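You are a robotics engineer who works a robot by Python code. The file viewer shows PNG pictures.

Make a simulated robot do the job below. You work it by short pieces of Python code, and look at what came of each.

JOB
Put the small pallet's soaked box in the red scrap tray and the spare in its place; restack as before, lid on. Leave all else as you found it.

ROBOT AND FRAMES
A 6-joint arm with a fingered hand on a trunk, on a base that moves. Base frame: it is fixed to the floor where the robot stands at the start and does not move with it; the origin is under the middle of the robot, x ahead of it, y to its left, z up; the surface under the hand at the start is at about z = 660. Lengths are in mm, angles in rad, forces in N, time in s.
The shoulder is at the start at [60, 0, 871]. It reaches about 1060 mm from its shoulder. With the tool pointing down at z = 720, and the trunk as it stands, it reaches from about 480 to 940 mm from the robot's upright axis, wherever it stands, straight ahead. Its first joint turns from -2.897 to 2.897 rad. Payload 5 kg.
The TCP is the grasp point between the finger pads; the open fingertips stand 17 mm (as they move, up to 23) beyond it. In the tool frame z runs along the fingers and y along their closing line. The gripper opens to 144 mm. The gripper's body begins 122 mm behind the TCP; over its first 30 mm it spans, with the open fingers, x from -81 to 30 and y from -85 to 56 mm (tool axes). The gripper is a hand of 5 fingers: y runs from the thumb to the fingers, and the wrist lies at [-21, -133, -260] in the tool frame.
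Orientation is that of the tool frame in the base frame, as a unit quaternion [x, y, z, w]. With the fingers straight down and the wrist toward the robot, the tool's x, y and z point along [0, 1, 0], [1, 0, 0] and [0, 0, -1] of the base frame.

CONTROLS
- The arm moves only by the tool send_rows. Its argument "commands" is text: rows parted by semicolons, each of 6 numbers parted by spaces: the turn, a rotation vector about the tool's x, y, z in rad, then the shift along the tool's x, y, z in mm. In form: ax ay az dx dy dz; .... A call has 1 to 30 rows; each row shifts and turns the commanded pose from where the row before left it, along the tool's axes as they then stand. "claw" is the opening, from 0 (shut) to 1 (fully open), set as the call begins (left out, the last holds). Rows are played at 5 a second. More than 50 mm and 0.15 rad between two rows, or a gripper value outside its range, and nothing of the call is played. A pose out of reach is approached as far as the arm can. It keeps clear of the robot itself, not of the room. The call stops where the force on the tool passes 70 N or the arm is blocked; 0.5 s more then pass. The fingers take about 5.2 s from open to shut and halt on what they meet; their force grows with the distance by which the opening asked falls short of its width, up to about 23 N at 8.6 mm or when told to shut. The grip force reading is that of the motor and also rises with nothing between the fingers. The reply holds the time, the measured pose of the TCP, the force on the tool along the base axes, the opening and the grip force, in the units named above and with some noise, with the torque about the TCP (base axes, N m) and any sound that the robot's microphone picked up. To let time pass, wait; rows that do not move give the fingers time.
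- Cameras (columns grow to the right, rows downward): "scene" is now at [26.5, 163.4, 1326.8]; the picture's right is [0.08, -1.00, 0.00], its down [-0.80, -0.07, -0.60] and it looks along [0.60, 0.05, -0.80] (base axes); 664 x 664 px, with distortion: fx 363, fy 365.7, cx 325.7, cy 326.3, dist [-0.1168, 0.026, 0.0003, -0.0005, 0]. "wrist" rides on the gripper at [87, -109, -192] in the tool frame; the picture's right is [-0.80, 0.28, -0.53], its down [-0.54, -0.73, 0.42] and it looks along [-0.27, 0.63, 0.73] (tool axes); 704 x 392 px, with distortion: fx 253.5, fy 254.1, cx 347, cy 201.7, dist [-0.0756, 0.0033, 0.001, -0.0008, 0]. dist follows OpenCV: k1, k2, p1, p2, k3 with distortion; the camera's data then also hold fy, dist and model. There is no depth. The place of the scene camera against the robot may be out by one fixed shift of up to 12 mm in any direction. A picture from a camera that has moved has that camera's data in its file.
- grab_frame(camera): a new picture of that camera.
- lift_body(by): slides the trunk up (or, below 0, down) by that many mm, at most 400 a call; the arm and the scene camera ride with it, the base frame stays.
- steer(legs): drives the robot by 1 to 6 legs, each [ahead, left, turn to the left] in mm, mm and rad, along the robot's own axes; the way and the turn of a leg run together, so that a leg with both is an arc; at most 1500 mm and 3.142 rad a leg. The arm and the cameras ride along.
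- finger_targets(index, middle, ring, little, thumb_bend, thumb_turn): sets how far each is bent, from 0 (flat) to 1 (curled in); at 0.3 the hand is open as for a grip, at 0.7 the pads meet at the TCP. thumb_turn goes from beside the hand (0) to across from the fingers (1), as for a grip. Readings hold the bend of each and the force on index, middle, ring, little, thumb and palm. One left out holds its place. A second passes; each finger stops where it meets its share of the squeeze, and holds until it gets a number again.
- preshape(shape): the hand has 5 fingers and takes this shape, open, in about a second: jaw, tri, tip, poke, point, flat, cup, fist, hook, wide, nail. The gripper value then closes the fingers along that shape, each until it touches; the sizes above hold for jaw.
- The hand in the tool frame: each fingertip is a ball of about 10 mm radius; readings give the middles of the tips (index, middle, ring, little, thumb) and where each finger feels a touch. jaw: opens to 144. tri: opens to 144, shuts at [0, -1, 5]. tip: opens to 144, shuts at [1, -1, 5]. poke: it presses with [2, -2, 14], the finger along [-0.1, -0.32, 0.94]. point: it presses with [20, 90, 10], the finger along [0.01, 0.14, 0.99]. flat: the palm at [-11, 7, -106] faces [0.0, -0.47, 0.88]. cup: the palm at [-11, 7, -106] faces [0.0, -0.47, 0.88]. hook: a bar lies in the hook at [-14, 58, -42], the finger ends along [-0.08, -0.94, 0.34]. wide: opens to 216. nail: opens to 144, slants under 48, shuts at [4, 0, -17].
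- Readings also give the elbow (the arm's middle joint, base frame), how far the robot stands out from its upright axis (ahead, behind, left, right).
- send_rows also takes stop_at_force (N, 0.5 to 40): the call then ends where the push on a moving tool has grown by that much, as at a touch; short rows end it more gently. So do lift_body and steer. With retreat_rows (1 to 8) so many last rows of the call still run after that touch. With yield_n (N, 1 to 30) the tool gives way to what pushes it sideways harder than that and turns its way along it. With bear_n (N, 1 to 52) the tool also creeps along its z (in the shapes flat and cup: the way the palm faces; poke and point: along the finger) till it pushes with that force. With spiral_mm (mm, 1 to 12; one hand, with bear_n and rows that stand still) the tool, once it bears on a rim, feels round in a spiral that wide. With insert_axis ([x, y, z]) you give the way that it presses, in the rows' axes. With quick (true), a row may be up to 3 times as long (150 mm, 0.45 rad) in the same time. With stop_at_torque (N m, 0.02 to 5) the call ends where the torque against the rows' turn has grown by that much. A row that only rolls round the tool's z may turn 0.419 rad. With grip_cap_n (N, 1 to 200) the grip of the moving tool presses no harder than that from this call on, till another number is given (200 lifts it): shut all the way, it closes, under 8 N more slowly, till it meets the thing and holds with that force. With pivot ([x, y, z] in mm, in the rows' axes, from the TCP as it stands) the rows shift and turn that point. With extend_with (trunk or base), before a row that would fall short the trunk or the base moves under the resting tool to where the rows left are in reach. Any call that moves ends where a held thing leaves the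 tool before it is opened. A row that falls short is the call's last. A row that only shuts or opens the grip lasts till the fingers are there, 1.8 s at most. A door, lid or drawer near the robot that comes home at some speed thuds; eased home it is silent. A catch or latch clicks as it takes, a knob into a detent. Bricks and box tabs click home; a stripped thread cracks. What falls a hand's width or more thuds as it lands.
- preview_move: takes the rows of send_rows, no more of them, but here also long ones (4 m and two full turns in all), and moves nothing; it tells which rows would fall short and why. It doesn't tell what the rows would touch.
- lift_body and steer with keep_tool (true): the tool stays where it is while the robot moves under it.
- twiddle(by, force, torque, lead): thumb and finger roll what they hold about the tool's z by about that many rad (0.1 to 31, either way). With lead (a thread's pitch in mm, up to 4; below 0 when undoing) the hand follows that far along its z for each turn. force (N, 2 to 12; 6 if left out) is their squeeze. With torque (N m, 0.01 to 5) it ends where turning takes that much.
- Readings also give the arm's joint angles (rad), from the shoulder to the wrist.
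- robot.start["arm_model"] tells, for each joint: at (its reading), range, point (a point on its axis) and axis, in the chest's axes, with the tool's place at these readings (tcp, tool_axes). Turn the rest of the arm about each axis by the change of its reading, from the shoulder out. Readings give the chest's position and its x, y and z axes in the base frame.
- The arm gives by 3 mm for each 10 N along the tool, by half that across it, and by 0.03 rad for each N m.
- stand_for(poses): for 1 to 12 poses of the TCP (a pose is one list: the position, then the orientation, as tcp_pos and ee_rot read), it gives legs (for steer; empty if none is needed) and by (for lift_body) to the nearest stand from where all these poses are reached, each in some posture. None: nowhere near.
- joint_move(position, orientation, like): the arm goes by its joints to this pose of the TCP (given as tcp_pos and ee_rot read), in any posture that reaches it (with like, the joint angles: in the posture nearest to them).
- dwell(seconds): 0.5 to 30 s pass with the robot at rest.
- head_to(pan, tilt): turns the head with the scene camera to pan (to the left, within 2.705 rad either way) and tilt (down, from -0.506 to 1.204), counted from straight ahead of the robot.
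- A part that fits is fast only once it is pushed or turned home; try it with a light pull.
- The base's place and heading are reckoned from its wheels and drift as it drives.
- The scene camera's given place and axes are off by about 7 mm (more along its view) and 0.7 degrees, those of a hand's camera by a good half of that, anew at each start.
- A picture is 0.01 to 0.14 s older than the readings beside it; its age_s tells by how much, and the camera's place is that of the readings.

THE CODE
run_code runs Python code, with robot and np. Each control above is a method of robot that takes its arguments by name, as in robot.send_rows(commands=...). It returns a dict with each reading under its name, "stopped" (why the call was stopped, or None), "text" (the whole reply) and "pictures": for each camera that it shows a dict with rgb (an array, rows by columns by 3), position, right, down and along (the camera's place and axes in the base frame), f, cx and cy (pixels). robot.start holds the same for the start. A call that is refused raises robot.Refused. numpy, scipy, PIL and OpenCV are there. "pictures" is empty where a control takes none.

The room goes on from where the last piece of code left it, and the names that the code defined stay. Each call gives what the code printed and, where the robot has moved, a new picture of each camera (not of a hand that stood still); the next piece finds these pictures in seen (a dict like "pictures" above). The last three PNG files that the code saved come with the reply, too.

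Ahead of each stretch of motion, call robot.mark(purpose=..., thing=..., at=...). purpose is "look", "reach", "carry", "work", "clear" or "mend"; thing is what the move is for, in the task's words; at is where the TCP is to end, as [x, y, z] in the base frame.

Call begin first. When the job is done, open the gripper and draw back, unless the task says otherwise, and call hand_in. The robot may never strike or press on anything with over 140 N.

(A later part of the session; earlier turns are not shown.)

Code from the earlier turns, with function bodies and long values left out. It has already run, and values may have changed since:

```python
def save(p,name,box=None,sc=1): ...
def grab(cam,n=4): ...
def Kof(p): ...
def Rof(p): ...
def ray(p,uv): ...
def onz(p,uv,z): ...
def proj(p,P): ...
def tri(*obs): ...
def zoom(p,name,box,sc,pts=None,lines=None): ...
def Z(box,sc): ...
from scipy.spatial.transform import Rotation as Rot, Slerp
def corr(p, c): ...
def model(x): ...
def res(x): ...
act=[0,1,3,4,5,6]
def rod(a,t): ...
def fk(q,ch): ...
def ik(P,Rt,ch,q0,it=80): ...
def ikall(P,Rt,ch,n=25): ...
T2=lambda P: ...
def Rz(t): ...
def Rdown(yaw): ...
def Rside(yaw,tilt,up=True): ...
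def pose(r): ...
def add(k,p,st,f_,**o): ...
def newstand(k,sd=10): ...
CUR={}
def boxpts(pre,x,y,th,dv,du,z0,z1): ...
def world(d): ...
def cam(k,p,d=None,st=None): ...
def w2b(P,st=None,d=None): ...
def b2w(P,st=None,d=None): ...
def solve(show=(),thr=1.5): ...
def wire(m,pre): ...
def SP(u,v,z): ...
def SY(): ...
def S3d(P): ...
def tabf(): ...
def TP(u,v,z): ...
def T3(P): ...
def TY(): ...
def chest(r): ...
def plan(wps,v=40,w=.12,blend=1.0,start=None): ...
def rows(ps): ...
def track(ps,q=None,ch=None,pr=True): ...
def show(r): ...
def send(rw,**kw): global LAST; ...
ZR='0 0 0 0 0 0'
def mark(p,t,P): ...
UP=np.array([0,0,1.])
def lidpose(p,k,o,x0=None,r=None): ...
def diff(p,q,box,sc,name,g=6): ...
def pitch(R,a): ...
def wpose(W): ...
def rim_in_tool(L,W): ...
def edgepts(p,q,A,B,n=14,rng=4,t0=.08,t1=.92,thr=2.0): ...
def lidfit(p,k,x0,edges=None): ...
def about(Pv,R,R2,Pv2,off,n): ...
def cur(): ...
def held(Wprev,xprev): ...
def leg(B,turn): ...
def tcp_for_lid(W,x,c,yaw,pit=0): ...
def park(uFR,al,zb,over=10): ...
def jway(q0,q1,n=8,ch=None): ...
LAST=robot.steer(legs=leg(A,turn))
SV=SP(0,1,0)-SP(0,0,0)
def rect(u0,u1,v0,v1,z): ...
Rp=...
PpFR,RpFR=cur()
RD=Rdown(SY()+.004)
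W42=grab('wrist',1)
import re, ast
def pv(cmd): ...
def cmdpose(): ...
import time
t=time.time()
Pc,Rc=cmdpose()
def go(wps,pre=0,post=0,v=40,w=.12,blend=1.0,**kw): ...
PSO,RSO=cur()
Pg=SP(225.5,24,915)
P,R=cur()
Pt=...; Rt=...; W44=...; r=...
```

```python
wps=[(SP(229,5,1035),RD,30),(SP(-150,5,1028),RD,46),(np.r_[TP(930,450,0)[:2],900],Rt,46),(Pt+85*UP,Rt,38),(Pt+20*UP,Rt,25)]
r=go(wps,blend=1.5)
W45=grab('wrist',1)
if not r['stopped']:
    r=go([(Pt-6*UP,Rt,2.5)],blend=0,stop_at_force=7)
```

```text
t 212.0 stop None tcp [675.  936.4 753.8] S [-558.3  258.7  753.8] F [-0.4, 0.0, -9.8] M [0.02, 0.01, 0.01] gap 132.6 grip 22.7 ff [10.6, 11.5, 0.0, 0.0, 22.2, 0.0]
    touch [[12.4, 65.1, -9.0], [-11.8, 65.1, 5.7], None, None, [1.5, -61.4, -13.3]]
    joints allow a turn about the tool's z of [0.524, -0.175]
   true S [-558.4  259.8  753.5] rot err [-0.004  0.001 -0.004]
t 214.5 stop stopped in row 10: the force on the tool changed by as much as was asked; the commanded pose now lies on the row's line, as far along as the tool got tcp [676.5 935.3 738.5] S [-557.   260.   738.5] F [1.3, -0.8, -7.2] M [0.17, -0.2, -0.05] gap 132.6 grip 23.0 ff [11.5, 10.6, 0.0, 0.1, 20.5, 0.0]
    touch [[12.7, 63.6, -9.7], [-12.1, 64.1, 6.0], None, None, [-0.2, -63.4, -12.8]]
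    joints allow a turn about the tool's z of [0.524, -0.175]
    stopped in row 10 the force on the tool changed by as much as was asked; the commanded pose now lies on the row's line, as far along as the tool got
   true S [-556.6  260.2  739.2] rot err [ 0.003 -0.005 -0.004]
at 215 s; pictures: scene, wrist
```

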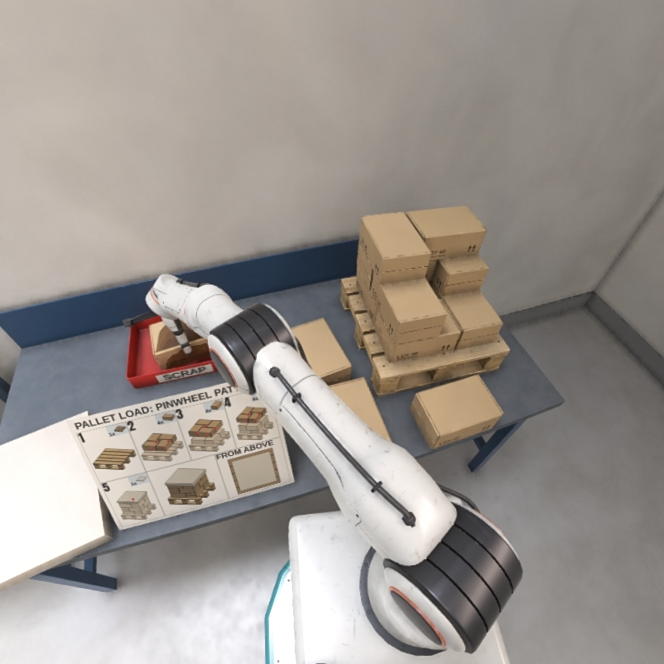

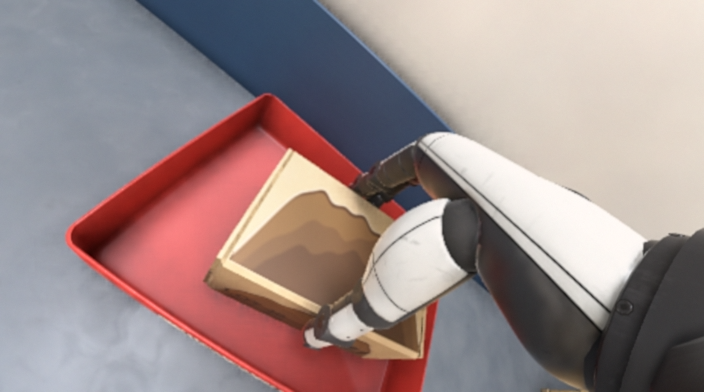

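```python
mark('clear','soaked box',Pt+70*UP)
r=send(['0 0 0 0 0 1.5']+[ZR]*3,claw=1.0)
Psp=w2b(np.array([CUR['bx'],CUR['by'],730.5])); ysp=CUR['bth']+CUR['ot3']; Rs=Rdown(ysp-np.pi/2); print(Psp,ysp)
wps=[(Pt+50*UP,Rt,18),(TP(850,450,850),Rdown(TY()-.65),40),(Psp+75*UP,Rs,35),(Psp+38*UP,Rs,15)]
Q=track(plan(wps,start=cmdpose()))
for q in Q[::3]: 
    p_,r_,pts,_=fk(q,chest(LAST)); print(T3(p_).round(),T3(pts[3:]).round().tolist())
mark('reach','spare box',Psp)
r=go(wps)
W46=grab('wrist',1)
bm=boxpts('b',Psp[0],Psp[1],ysp,191,127,661,745.5)
zoom(cam('w',W46),'a.png',(100,0,560,392),3,lines=wire(bm,'b'))
```

```text
t 215.6 stop None tcp [678.1 937.1 739.9] S [-558.5  261.8  739.9] F [1.7, 0.1, 2.3] M [0.09, -0.19, -0.1] gap 135.3 grip 0.0 ff [4.2, 0.0, 0.0, 0.0, 1.3, 0.1]
    mean force [1.27, 0.1, 1.79]
    touch [[12.2, 60.9, -8.2], None, None, None, [0.7, -66.8, -9.8]]
    joints allow a turn about the tool's z of [0.524, -0.175]
[593.051 535.373 730.5  ] 0.34785962456100716
21 rows; err 0.0001 max step 0.19 min [-0.63  0.78  0.77 -1.14  0.55  0.5 ] max [-0.37  1.31  1.59 -0.57  1.15  1.92] end [-0.37  0.85  1.58 -1.13  1.11  1.92]
[1025.  526.  736.] [[889.0, 174.0, 1134.0], [990.0, 395.0, 996.0], [995.0, 437.0, 941.0]]
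[1025.  525.  770.] [[887.0, 171.0, 1161.0], [990.0, 395.0, 1030.0], [995.0, 436.0, 974.0]]
[969. 501. 806.] [[871.0, 151.0, 1217.0], [966.0, 366.0, 1066.0], [960.0, 408.0, 1010.0]]
[888. 466. 836.] [[847.0, 129.0, 1260.0], [932.0, 338.0, 1096.0], [912.0, 376.0, 1040.0]]
[806. 427. 840.] [[820.0, 118.0, 1277.0], [890.0, 322.0, 1100.0], [859.0, 350.0, 1044.0]]
[722. 383. 821.] [[787.0, 118.0, 1273.0], [838.0, 314.0, 1081.0], [799.0, 329.0, 1025.0]]
[658. 349. 796.] [[755.0, 126.0, 1261.0], [788.0, 313.0, 1057.0], [746.0, 318.0, 1001.0]]
[656. 349. 768.] [[755.0, 134.0, 1240.0], [786.0, 313.0, 1029.0], [744.0, 318.0, 973.0]]
t 223.1 stop None tcp [592.5 534.8 769. ] S [-176.3  109.8  769. ] F [0.1, 0.0, 0.2] M [-0.01, 0.01, 0.02] gap 143.4 grip 0.2 ff [0.0, 0.1, 0.0, 0.0, 0.1, 0.0]
    joints allow a turn about the tool's z of [2.443, -1.047]
   true S [-175.5  110.5  768.9] rot err [-0.002  0.001 -0.   ]
at 223 s; pictures: scene, wrist, a.png
```

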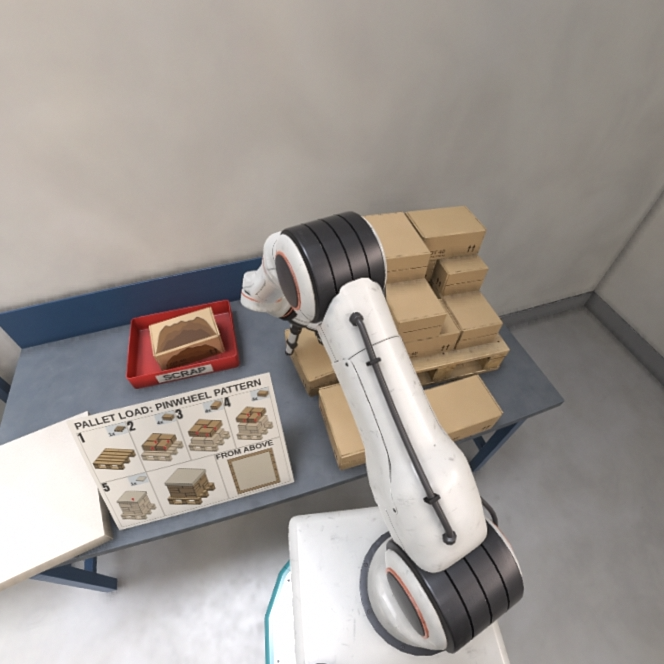

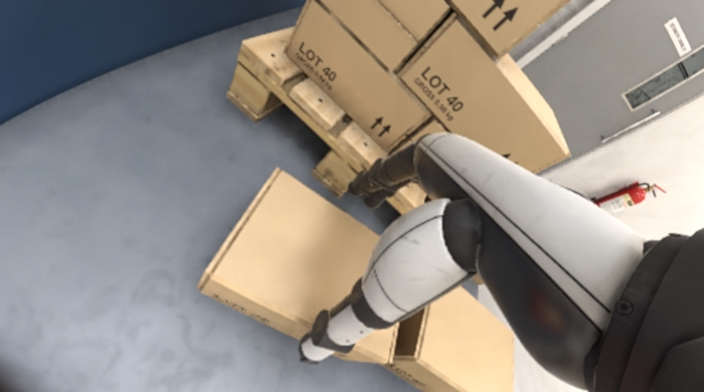

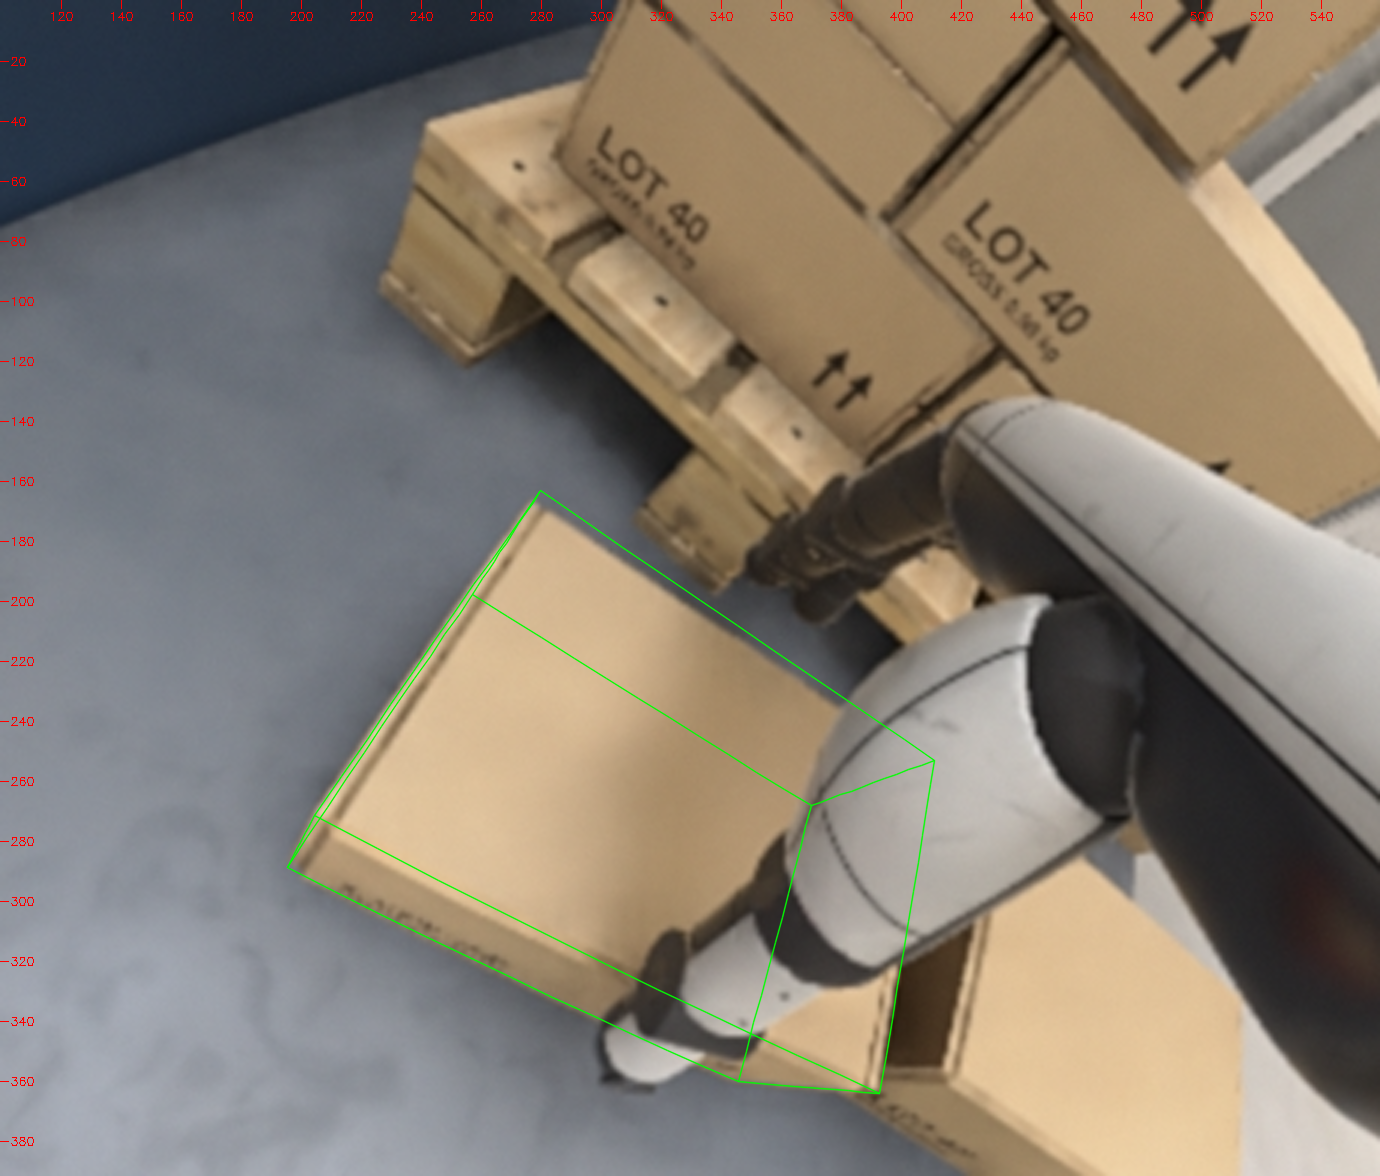

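```python
zw=Z((100,0),3); cw=cam('w',W46); P,R=cur()
for zt in (742,744,746):
    C=np.array([onz(cw,zw(*uv),zt) for uv in [(533,501),(310,829),(879,1098),(838,712),(610,975)]]); print(zt,((C-P)@R)[:,:2].round(1).tolist())
def intool(W,uvs,z):
    P,R=wpose(W); c=cam('w',W); out=[]
    for uv in uvs:
        o,d=ray(c,uv); o=R.T@(o-P); d=R.T@d; out.append((o+d*(z-o[2])/d[2])[:2].round(1).tolist())
    return out
print('soaked ref',intool(W42,[zw(694,562),zw(526,909),zw(1052,1156),zw(862,672)],932.8-930))
```

```text
742 [[95.6, 59.2], [94.8, -67.5], [-98.7, -65.6], [-46.1, 57.5], [5.1, -66.2]]
744 [[95.6, 57.7], [94.8, -67.9], [-97.0, -66.0], [-44.8, 55.9], [5.9, -66.6]]
746 [[95.5, 56.1], [94.7, -68.3], [-95.3, -66.4], [-43.6, 54.4], [6.6, -67.1]]
soaked ref [[39.9, 57.7], [41.4, -66.1], [-155.5, -65.8], [-36.7, 60.7]]
at 223 s; pictures: none, as the robot has not moved
```

```python
Pg=P+R@[-.5,-3.5,0]; Pg[2]=728.5
mark('reach','spare box',Pg)
r=go([(Pg+28*UP,Rs,5),(Pg,Rs,5)],blend=.5,stop_at_force=5)
r=send([ZR]*8,claw=0)
PSP,_=cur(); WSP=grab('wrist',1); print(PSP)
if r['finger_gap']>120 and PSP[2]<734:
    mark('carry','spare box',SP(227,23,917))
    r=go([(PSP+20*UP,Rs,7)],blend=.6,post=1)
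    W47=grab('wrist',1); zoom(W47,'a.png',(100,50,500,392),3); diff(W44,W47,(100,50,500,392),3,'b.png',2)
```

```text
t 226.0 stop None tcp [592.  537.5 728.7] S [-179.   109.7  728.7] F [-0.5, -1.8, 1.0] M [-0.01, -0.07, -0.06] gap 142.7 grip 0.0 ff [1.3, 0.0, 0.0, 0.1, 0.0, 0.0]
    touch [[12.9, 63.7, -16.5], None, None, None, None]
    joints allow a turn about the tool's z of [2.443, -1.047]
   true S [-179.1  109.2  728.1] rot err [-0.003  0.002 -0.003]
t 228.8 stop None tcp [591.5 537.5 728.2] S [-179.1  109.2  728.2] F [-0.6, 2.1, 0.2] M [-0.13, -0.04, -0.04] gap 130.0 grip 22.9 ff [13.3, 11.4, 0.1, 0.0, 27.0, 0.1]
    mean force [-0.05, 0.08, 1.67]
    touch [[13.4, 64.3, -16.6], [-11.8, 63.6, 6.6], None, None, [2.2, -63.3, -17.8]]
    joints allow a turn about the tool's z of [2.443, -1.047]
[592.313 536.419 728.167]
t 230.3 stop None tcp [592.  536.3 748.6] S [-177.9  109.5  748.6] F [0.3, 0.2, -10.2] M [-0.03, -0.01, -0.01] gap 130.1 grip 22.9 ff [12.7, 11.3, 0.0, 0.0, 24.9, 0.0]
    touch [[13.3, 63.9, -16.9], [-12.4, 63.6, 6.5], None, None, [0.2, -63.1, -17.3]]
    joints allow a turn about the tool's z of [2.443, -1.047]
   true S [-178.3  110.2  748.5] rot err [-0.     0.003 -0.001]
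at 230 s; pictures: scene, wrist, a.png, b.png
```

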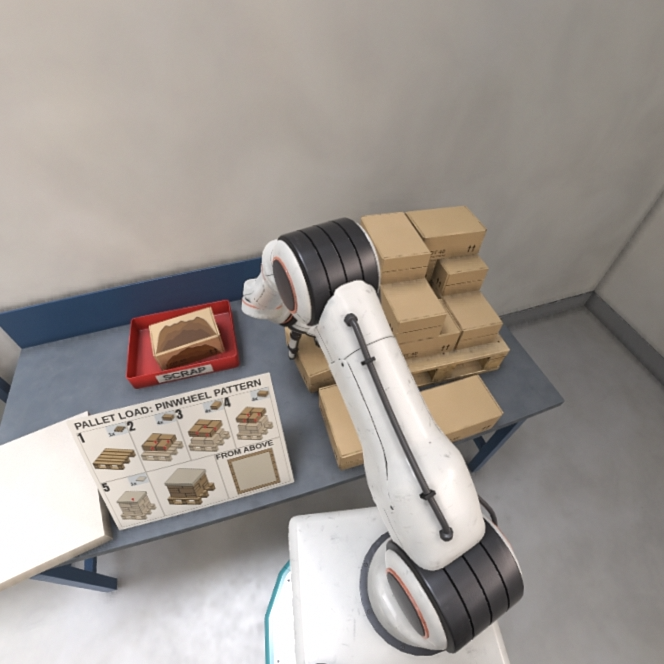

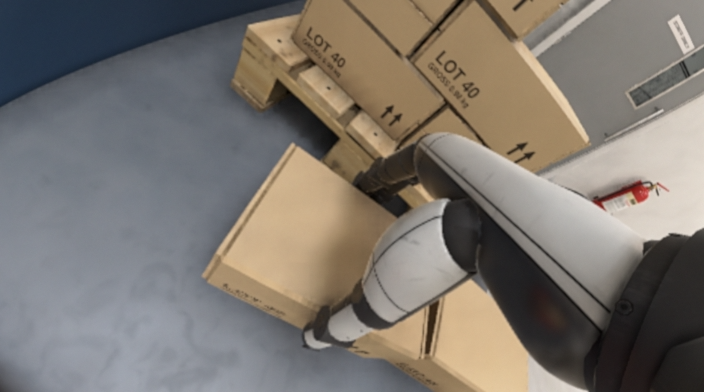

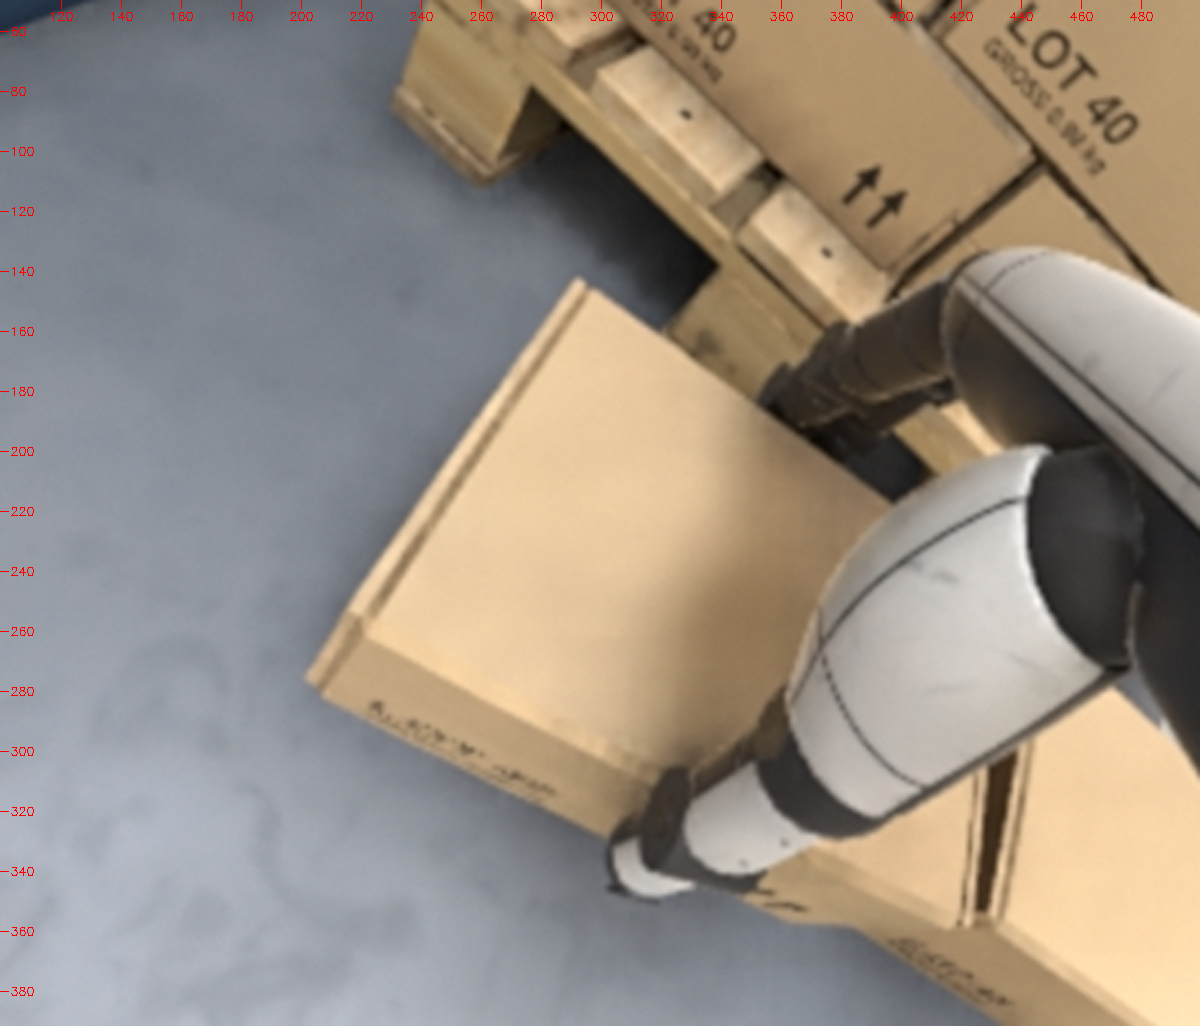

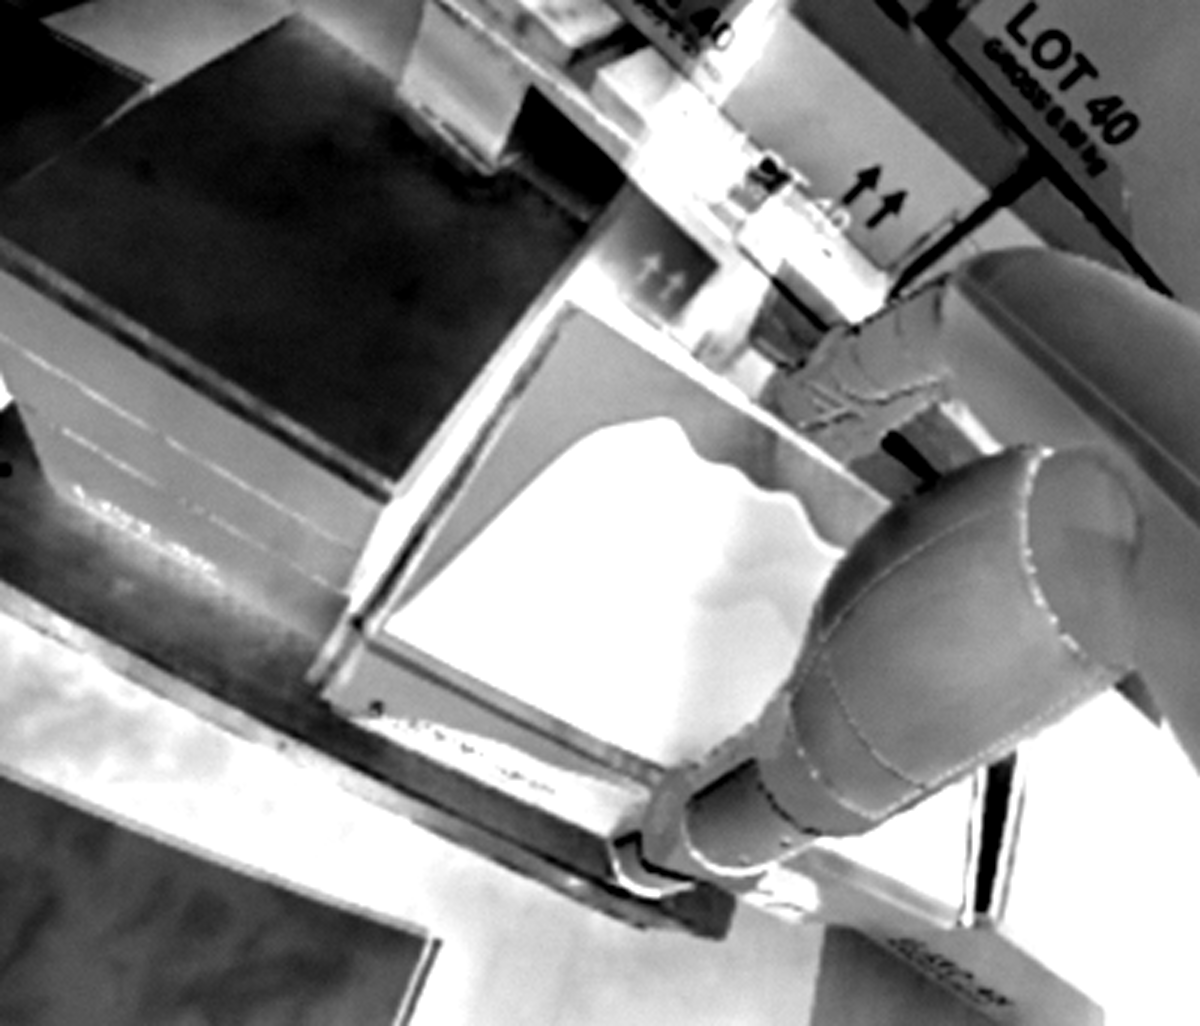

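```python
BP=np.array([[x,y,z] for x in np.linspace(-96,96,7) for y in (-64,0,64) for z in (-17,68)]+[[-12,96,-20]],float)
def clear(ps,obst):
    out=[]
    for lo,hi in obst:
        d=min(np.linalg.norm(np.maximum(0,np.maximum(np.array(lo)-X,X-np.array(hi))),axis=1).min() for X in [S3d(p_+BP@r_.T) for p_,r_ in ps]); out.append(round(d,1))
    print('clearances',out); return out
Pq=SP(229,23,913)
wps=[(SP(-180,95,850),Rdown(ysp-np.pi/2+.1),25),(SP(-140,-115,915),Rdown(SY()-.35),42),(SP(0,-135,932),RD,42),(SP(225,-115,934),RD,42),(Pq+14*UP,RD,25)]
ps=plan(wps,start=cmdpose(),blend=1.5,w=.14); track(ps)
c=clear(ps,[((-3,-5,758),(125,322,930)),((-3,-5,758),(323,322,846)),((-40,-42,660),(362,360,758)),((-200,-220,660),(-65,-20,745)),((194,128,845),(321,322,930))])
assert min(c)>4
r=go(wps,blend=1.5,w=.14)
W48=grab('wrist',1);S48=grab('scene',1)
P,R=cur(); c=S3d(P)
LN=rect(c[0]-95.7,c[0]+95.7,c[1]-63.5,c[1]+63.5,c[2]+16)+rect(194,320,128,190,929.5)+rect(-2,124,-3,188,929.5)
zoom(cam('w',W48),'a.png',(100,0,560,392),3,lines=LN);zoom(cam('s',S48),'b.png',(335,185,565,420),5,lines=LN)
```

```text
29 rows; err 0.2343 max step 1.56 min [-0.38 -0.25  1.57 -1.41  0.1  -1.9 ] max [0.85 0.89 2.57 0.99 1.1  1.95] end [ 0.68  0.54  1.65  0.63  0.75 -1.6 ]
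clearances [np.float64(5.3), np.float64(13.0), np.float64(42.6), np.float64(22.9), np.float64(19.2)]
t 233.4 stop None tcp [405.9 466.9 906.8] S [-140.8  -85.6  906.8] F [-0.4, 0.1, -9.6] M [0.04, -0.03, 0.0] gap 129.5 grip 22.9 ff [11.7, 11.6, 0.0, 0.0, 24.6, 0.0]
    touch [[12.5, 64.0, -16.5], [-11.8, 64.2, 5.4], None, None, [1.1, -63.8, -16.1]]
    out of reach, approached as far as the arm can row 12 (row 12: joint 3 at its end (1 is at the shoulder); short by 5.0 mm and 0.017 rad)
    joints allow a turn about the tool's z of [3.316, 0.0]
   true S [-140.8  -84.7  905.6] rot err [ 0.     0.01  -0.478]
at 233 s; pictures: scene, wrist, a.png, b.png
```

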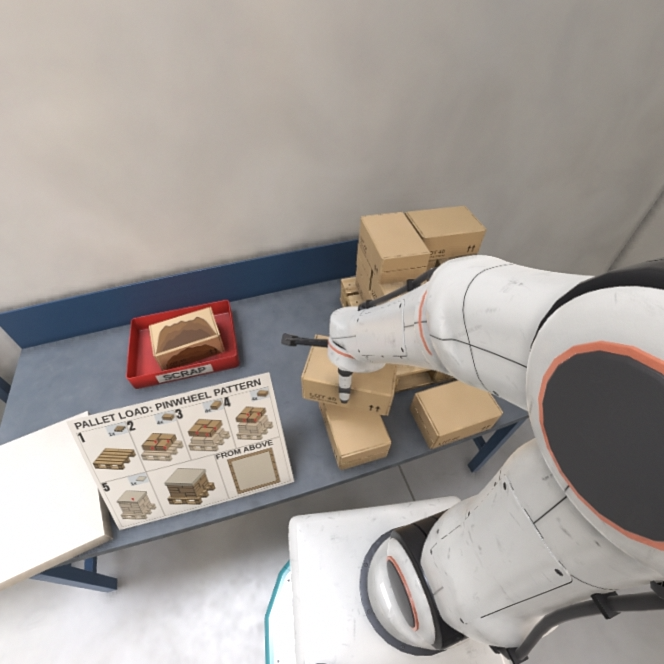

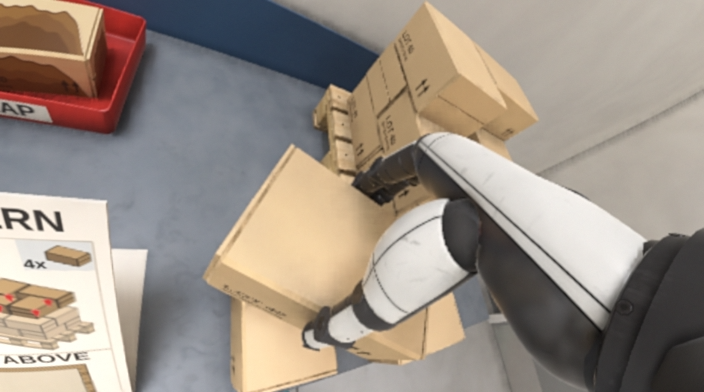

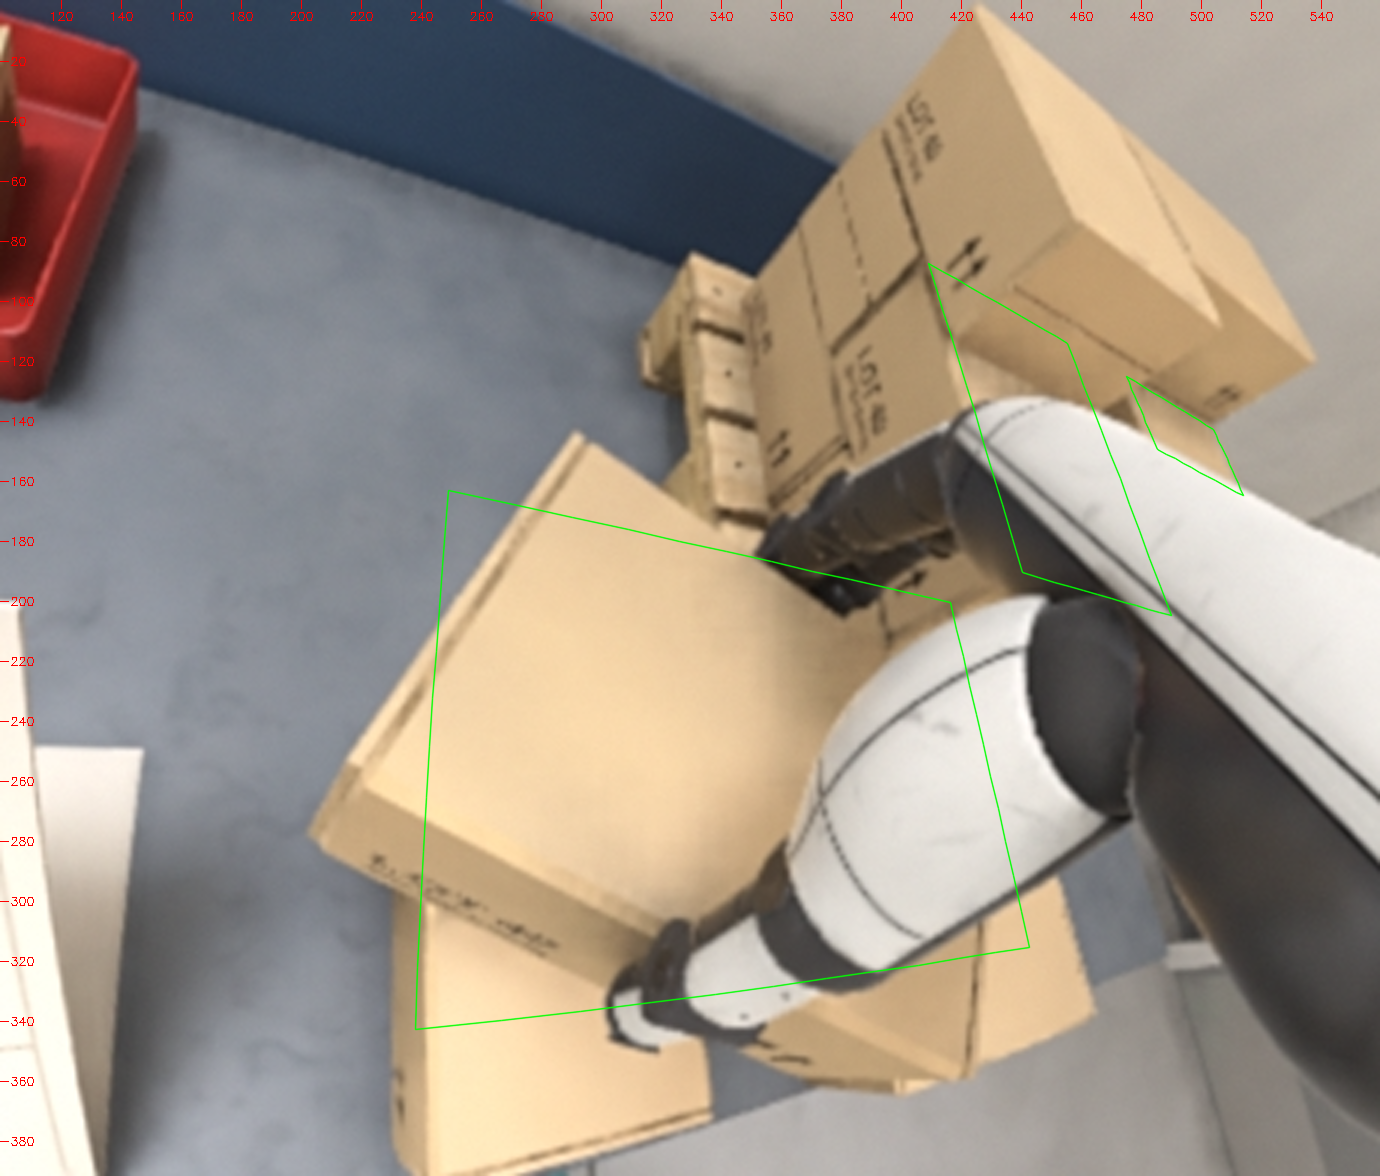

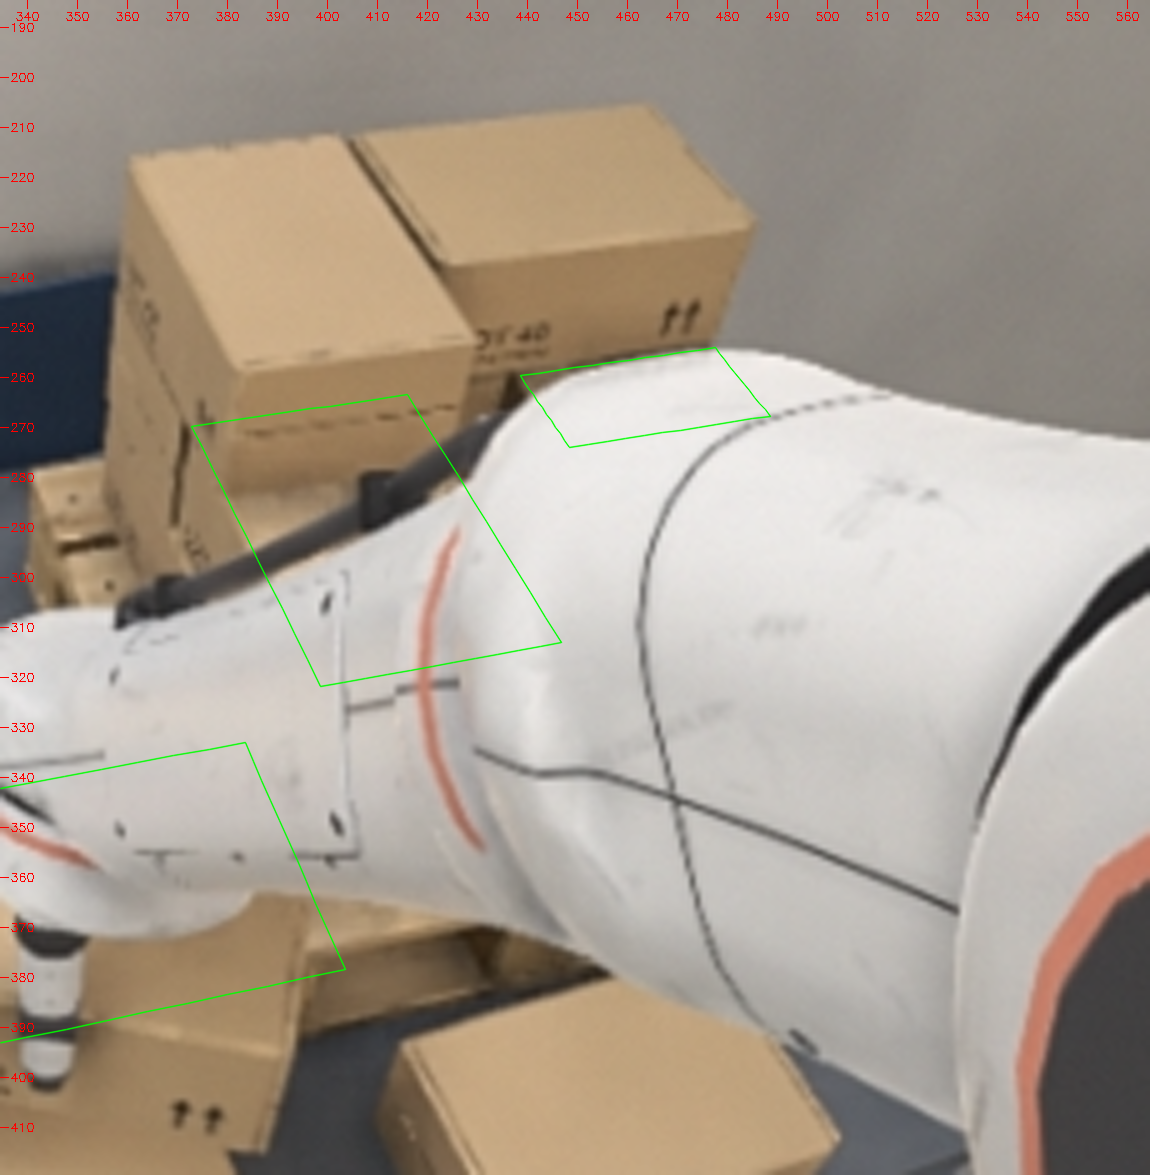

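```python
P,R=cur(); print(P,S3d(P)); print(R)
print(LAST['text'])
s=grab('scene',1) if True else None
```

```text
[406.789 467.13  905.634] [-140.838  -84.67   905.634]
[[ 0.3    0.954 -0.01 ]
 [ 0.954 -0.3    0.003]
 [-0.    -0.01  -1.   ]]
time_s: 233.4
tcp_pos: [405.9, 466.9, 906.8]
ee_rot: [0.806, 0.591, -0.003, -0.004]
force: [-0.4, 0.1, -9.6]
moment: [0.04, -0.03, 0.0]
finger_gap: 129.5
grip_force: 22.9
shape: tri
bend: [0.34, 0.36, 1.0, 1.0, 0.34, 0.98]
finger forces: [11.7, 11.6, 0.0, 0.0, 24.6, 0.0]
fingertips: [[12.6, 75.5, 6.1], [-12.4, 71.1, 5.8], [-34.5, -5.9, -93.1], [-52.2, -8.1, -101.3], [-0.3, -73.9, 5.4]]
touch: [[12.5, 64.0, -16.5], [-11.8, 64.2, 5.4], -, -, [1.1, -63.8, -16.1]]
joint angles: [-0.201, -0.079, 0.0, 2.553, -1.36, 0.382, 1.606]
elbow: [-1.7, 418.6, 1466.0]
out of reach, approached as far as the arm can: row 12 (row 12: joint 3 at its end (1 is at the shoulder); short by 5.0 mm and 0.017 rad)
joints allow a turn about the tool's z of: [3.316, 0.0]
trunk travel left (down, up): [-520.0, 70.0]
robot x, y, heading: [-74.0, 416.3, 0.037]
stands out: [579.0, 319.0, 319.0, 319.0]
chest position: [-71.6, 415.2, 1111.4]
chest axes: [[0.9992, 0.04, -0.0008], [-0.04, 0.9992, -0.0005], [0.0008, 0.0006, 1.0]]
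head pan, tilt: [-0.099, 0.848]
at 233 s; pictures: none, as the robot has not moved
```

```python
Pc,Rc=cmdpose(); print(S3d(Pc))
from PIL import Image
Image.fromarray(grab('scene',2)['rgb']).save('s.png'); Image.fromarray(grab('wrist',2)['rgb']).save('w.png')
OB=[([-3,-4,758],[322,320,930]),([-2,128,930],[124,320,1015]),([128,192,930],[322,318,1015])]
for mid in [(-145,-45,1010),(-140,-50,1020),(-150,-20,1020)]:
    wps=[(SP(*mid),Rdown(SY()-0.15),35),(SP(-60,5,1032),RD,40),(SP(226,5,1032),RD,45),(SP(226,18,990),RD,20),(SP(226,22,930),RD,15)]
    ps=plan(wps,start=(Pc,Rc)); Q=track(ps); clear(ps,OB)
    print(Q[:,act].round(2))
print(BP.min(0),BP.max(0))
```

```text
[-142.138  -84.945  906.583]
21 rows; err 0.0001 max step 0.5 min [-0.2  -0.2   1.63 -1.4   0.33 -1.6 ] max [0.69 0.53 2.56 0.63 0.9  1.65] end [ 0.68  0.53  1.66  0.63  0.74 -1.6 ]
clearances [np.float64(0.0), np.float64(42.8), np.float64(74.0)]
[[-0.2  -0.08  2.56 -1.4   0.38  1.65]
 [-0.19 -0.09  2.55 -1.33  0.37  1.55]
 [-0.16 -0.14  2.52 -1.08  0.34  1.23]
 [-0.12 -0.18  2.46 -0.7   0.33  0.73]
 [-0.07 -0.2   2.4  -0.35  0.36  0.26]
 [ 0.01 -0.17  2.32 -0.06  0.4  -0.17]
 [ 0.11 -0.11  2.24  0.17  0.45 -0.53]
 [ 0.2  -0.05  2.16  0.31  0.52 -0.79]
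 [ 0.29  0.    2.1   0.39  0.58 -0.98]
 [ 0.38  0.05  2.04  0.44  0.64 -1.12]
 [ 0.47  0.12  1.97  0.46  0.7  -1.23]
 [ 0.54  0.18  1.88  0.47  0.76 -1.32]
 [ 0.61  0.26  1.79  0.46  0.83 -1.39]
 [ 0.66  0.33  1.69  0.44  0.88 -1.44]
 [ 0.69  0.39  1.63  0.44  0.9  -1.47]
 [ 0.69  0.42  1.63  0.47  0.87 -1.49]
 [ 0.68  0.45  1.63  0.5   0.84 -1.51]
 [ 0.68  0.47  1.64  0.53  0.81 -1.53]
 [ 0.68  0.49  1.65  0.56  0.79 -1.55]
 [ 0.68  0.51  1.66  0.59  0.76 -1.57]
 [ 0.68  0.52  1.66  0.62  0.75 -1.59]
 [ 0.68  0.53  1.66  0.63  0.74 -1.6 ]]
21 rows; err 0.0001 max step 0.5 min [-0.2  -0.22  1.62 -1.4   0.34 -1.6 ] max [0.69 0.53 2.56 0.63 0.9  1.65] end [ 0.68  0.53  1.66  0.63  0.74 -1.6 ]
clearances [np.float64(0.0), np.float64(42.8), np.float64(74.0)]
[[-0.2  -0.08  2.56 -1.4   0.38  1.65]
 [-0.19 -0.1   2.55 -1.32  0.37  1.54]
 [-0.16 -0.15  2.52 -1.07  0.34  1.22]
 [-0.12 -0.2   2.47 -0.69  0.34  0.72]
 [-0.07 -0.22  2.41 -0.36  0.38  0.26]
 [ 0.01 -0.2   2.33 -0.08  0.42 -0.14]
 [ 0.1  -0.13  2.25  0.15  0.46 -0.5 ]
 [ 0.19 -0.06  2.17  0.3   0.52 -0.78]
 [ 0.29 -0.    2.1   0.39  0.58 -0.97]
 [ 0.38  0.05  2.04  0.44  0.64 -1.11]
 [ 0.46  0.11  1.97  0.46  0.7  -1.23]
 [ 0.54  0.18  1.89  0.47  0.76 -1.32]
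 [ 0.61  0.25  1.79  0.46  0.82 -1.39]
 [ 0.66  0.33  1.69  0.44  0.88 -1.44]
 [ 0.69  0.39  1.63  0.44  0.9  -1.47]
 [ 0.69  0.42  1.62  0.47  0.87 -1.49]
 [ 0.68  0.45  1.63  0.5   0.84 -1.51]
 [ 0.68  0.47  1.64  0.53  0.81 -1.53]
 [ 0.68  0.49  1.65  0.56  0.79 -1.55]
 [ 0.68  0.51  1.66  0.59  0.76 -1.57]
 [ 0.68  0.52  1.66  0.62  0.75 -1.59]
 [ 0.68  0.53  1.66  0.63  0.74 -1.6 ]]
21 rows; err 0.0001 max step 0.42 min [-0.2  -0.16  1.62 -1.4   0.34 -1.6 ] max [0.69 0.53 2.56 0.62 0.9  1.65] end [ 0.68  0.53  1.66  0.62  0.74 -1.6 ]
clearances [np.float64(0.0), np.float64(42.8), np.float64(74.0)]
[[-0.2  -0.08  2.56 -1.4   0.38  1.65]
 [-0.2  -0.09  2.55 -1.33  0.37  1.55]
 [-0.17 -0.12  2.5  -1.11  0.35  1.27]
 [-0.14 -0.14  2.44 -0.78  0.34  0.84]
 [-0.11 -0.16  2.36 -0.49  0.37  0.44]
 [-0.05 -0.15  2.29 -0.21  0.41  0.05]
 [ 0.05 -0.11  2.23  0.06  0.44 -0.36]
 [ 0.17 -0.06  2.17  0.27  0.5  -0.71]
 [ 0.27 -0.01  2.11  0.37  0.57 -0.94]
 [ 0.36  0.04  2.05  0.43  0.63 -1.09]
 [ 0.45  0.1   1.98  0.46  0.69 -1.21]
 [ 0.53  0.17  1.9   0.47  0.75 -1.31]
 [ 0.6   0.24  1.8   0.46  0.81 -1.38]
 [ 0.66  0.32  1.7   0.44  0.88 -1.44]
 [ 0.69  0.38  1.63  0.44  0.9  -1.47]
 [ 0.69  0.42  1.62  0.47  0.88 -1.49]
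 [ 0.68  0.45  1.63  0.5   0.84 -1.5 ]
 [ 0.68  0.47  1.64  0.53  0.82 -1.53]
 [ 0.68  0.49  1.65  0.56  0.79 -1.55]
 [ 0.68  0.51  1.66  0.59  0.77 -1.57]
 [ 0.68  0.52  1.66  0.62  0.75 -1.59]
 [ 0.68  0.53  1.66  0.62  0.74 -1.6 ]]
[-96. -64. -20.] [96. 96. 68.]
at 233 s; pictures: scene, wrist, s.png, w.png
```

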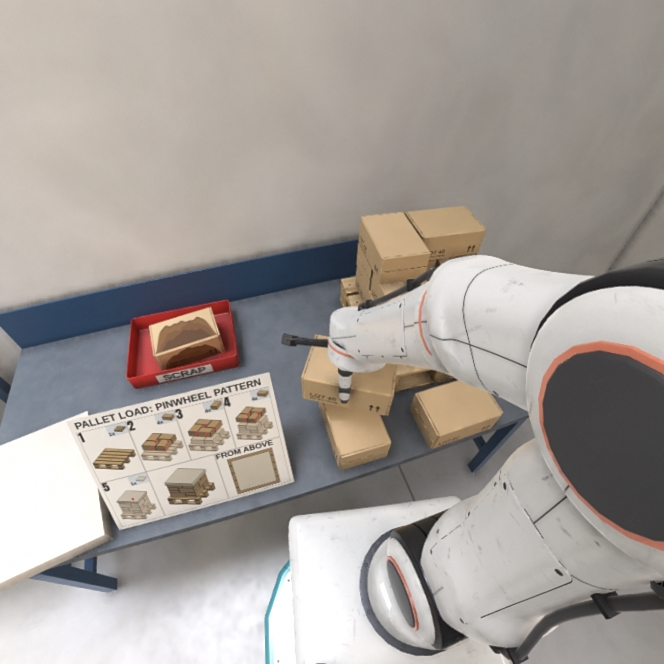

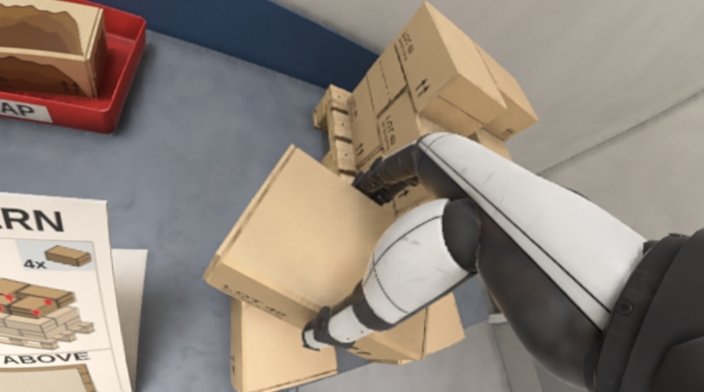

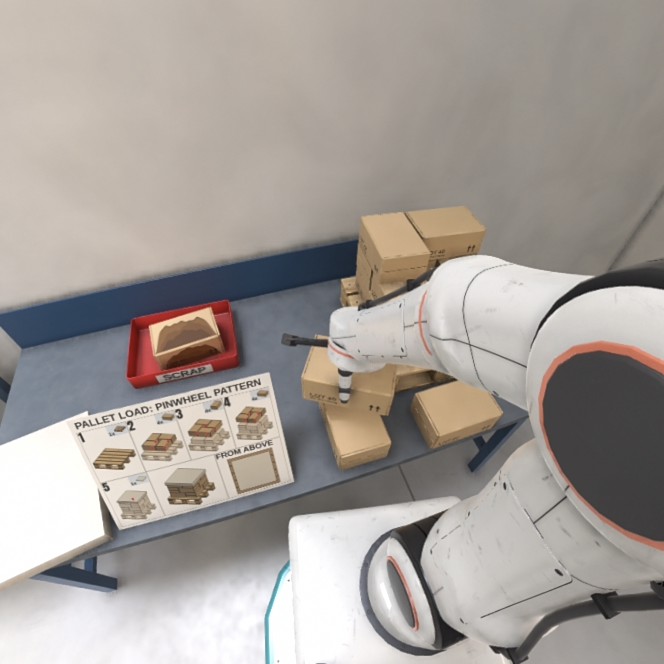

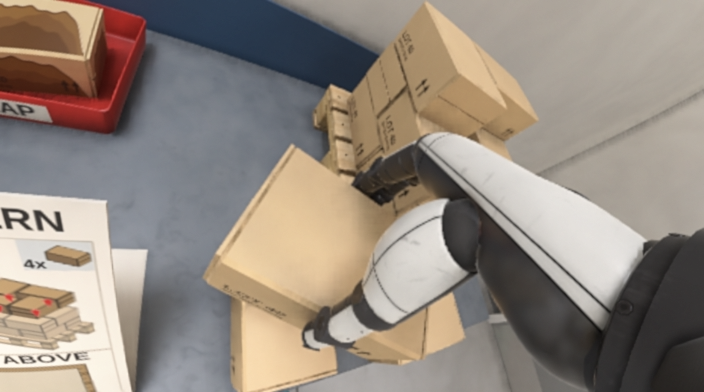

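```python
OB=[([-3,-4,758],[322,320,845]),([-3,-4,845],[124,320,930]),([194,128,845],[322,320,930]),([-2,128,930],[124,320,1015]),([128,192,930],[322,318,1015])]
wps=[(SP(-150,-25,1022),Rdown(SY()-0.15),24),(SP(-60,5,1032),RD,32),(SP(228,5,1032),RD,45),(SP(229,18,985),RD,20),(SP(229,22,930),RD,15)]
ps=plan(wps,start=(Pc,Rc)); Q=track(ps); clear(ps,OB)
print(robot.preview_move(commands='; '.join(rows(ps)))['text'][:600])
```

```text
24 rows; err 0.0001 max step 0.32 min [-0.2  -0.17  1.62 -1.4   0.34 -1.6 ] max [0.69 0.54 2.56 0.62 0.91 1.65] end [ 0.68  0.54  1.65  0.62  0.75 -1.6 ]
clearances [np.float64(17.0), np.float64(8.6), np.float64(22.3), np.float64(43.3), np.float64(74.0)]
every row is in reach
fingertips at the last pose, as now bent (base frame): [[646.0, 146.0, 924.0], [646.0, 121.0, 924.0], [574.0, 85.0, 1023.0], [575.0, 68.0, 1031.0], [501.0, 108.0, 925.0]]
at 233 s; pictures: scene, wrist
```

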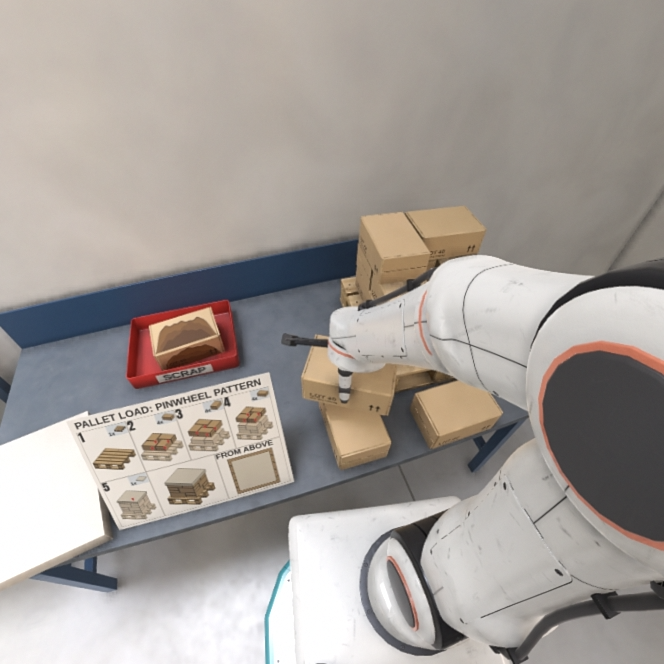

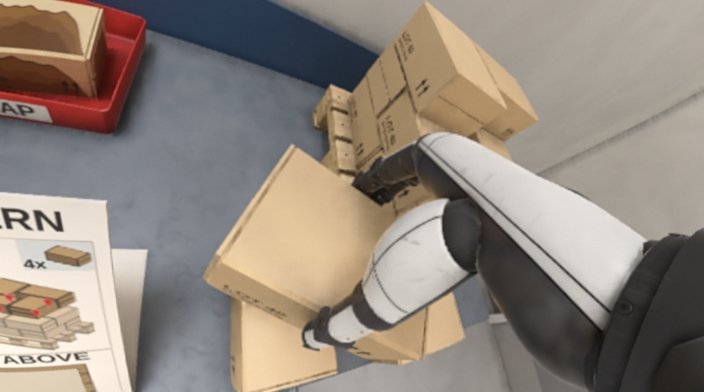

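```python
wps=[(SP(-150,-25,1022),Rdown(SY()-0.15),24),(SP(-60,5,1032),RD,32),(SP(232,5,1032),RD,42),(SP(231,18,985),RD,18),(SP(229,22,930),RD,15)]
ps=plan(wps,start=cmdpose()); Q=track(ps); clear(ps,OB)
mark('carry','spare box',SP(226,23,913))
r=go(wps)
w=grab('wrist',3); s=grab('scene',3)
```

```text
24 rows; err 0.0001 max step 0.34 min [-0.2  -0.17  1.61 -1.4   0.34 -1.6 ] max [0.7  0.54 2.56 0.62 0.91 1.65] end [ 0.68  0.54  1.65  0.62  0.75 -1.6 ]
clearances [np.float64(17.0), np.float64(8.7), np.float64(22.3), np.float64(43.3), np.float64(74.0)]
t 239.3 stop None tcp [575.2 121.8 930.4] S [227.9  23.2 930.4] F [0.2, -0.3, -9.6] M [-0.04, -0.02, 0.01] gap 131.3 grip 22.8 ff [11.7, 11.2, 0.1, 0.1, 23.0, 0.1]
    stopped None
    time_s 239.3
    tcp_pos [575.2, 121.8, 930.4]
    ee_rot [0.644, 0.765, 0.001, 0.001]
    force [0.2, -0.3, -9.6]
    moment [-0.04, -0.02, 0.01]
    finger_gap 131.3
    grip_force 22.8
    shape tri
    bend [0.33, 0.36, 1.0, 1.0, 0.33, 0.98]
    finger forces [11.7, 11.2, 0.1, 0.1, 23.0, 0.1]
    fingertips [[12.0, 75.0, 5.8], [-12.9, 69.6, 6.2], [-34.5, -5.9, -93.1], [-52.2, -8.1, -101.3], [-0.2, -76.2, 5.4]]
    touch [[12.8, 63.3, -15.3], [-12.3, 63.2, 6.7], None, None, [0.9, -64.1, -17.3]]
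    joint angles [0.674, 0.525, 0.0, 1.665, 0.628, 0.737, -1.592]
    elbow [156.3, 292.8, 1395.8]
    joints allow a turn about the tool's z of [0.349, -1.396]
    trunk travel left (down, up) [-520.0, 70.0]
    robot x, y, heading [-74.0, 416.3, 0.037]
    stands out [742.0, 319.0, 319.0, 416.0]
    chest position [-71.6, 413.0, 1110.8]
    chest axes [[0.9992, 0.0399, -0.0015], [-0.0399, 0.9992, 0.0008], [0.0016, -0.0007, 1.0]]
    head pan, tilt [-0.099, 0.848]
   true S [227.4  23.5 928.6] rot err [-0.002 -0.    -0.004]
at 239 s; pictures: scene, wrist
```

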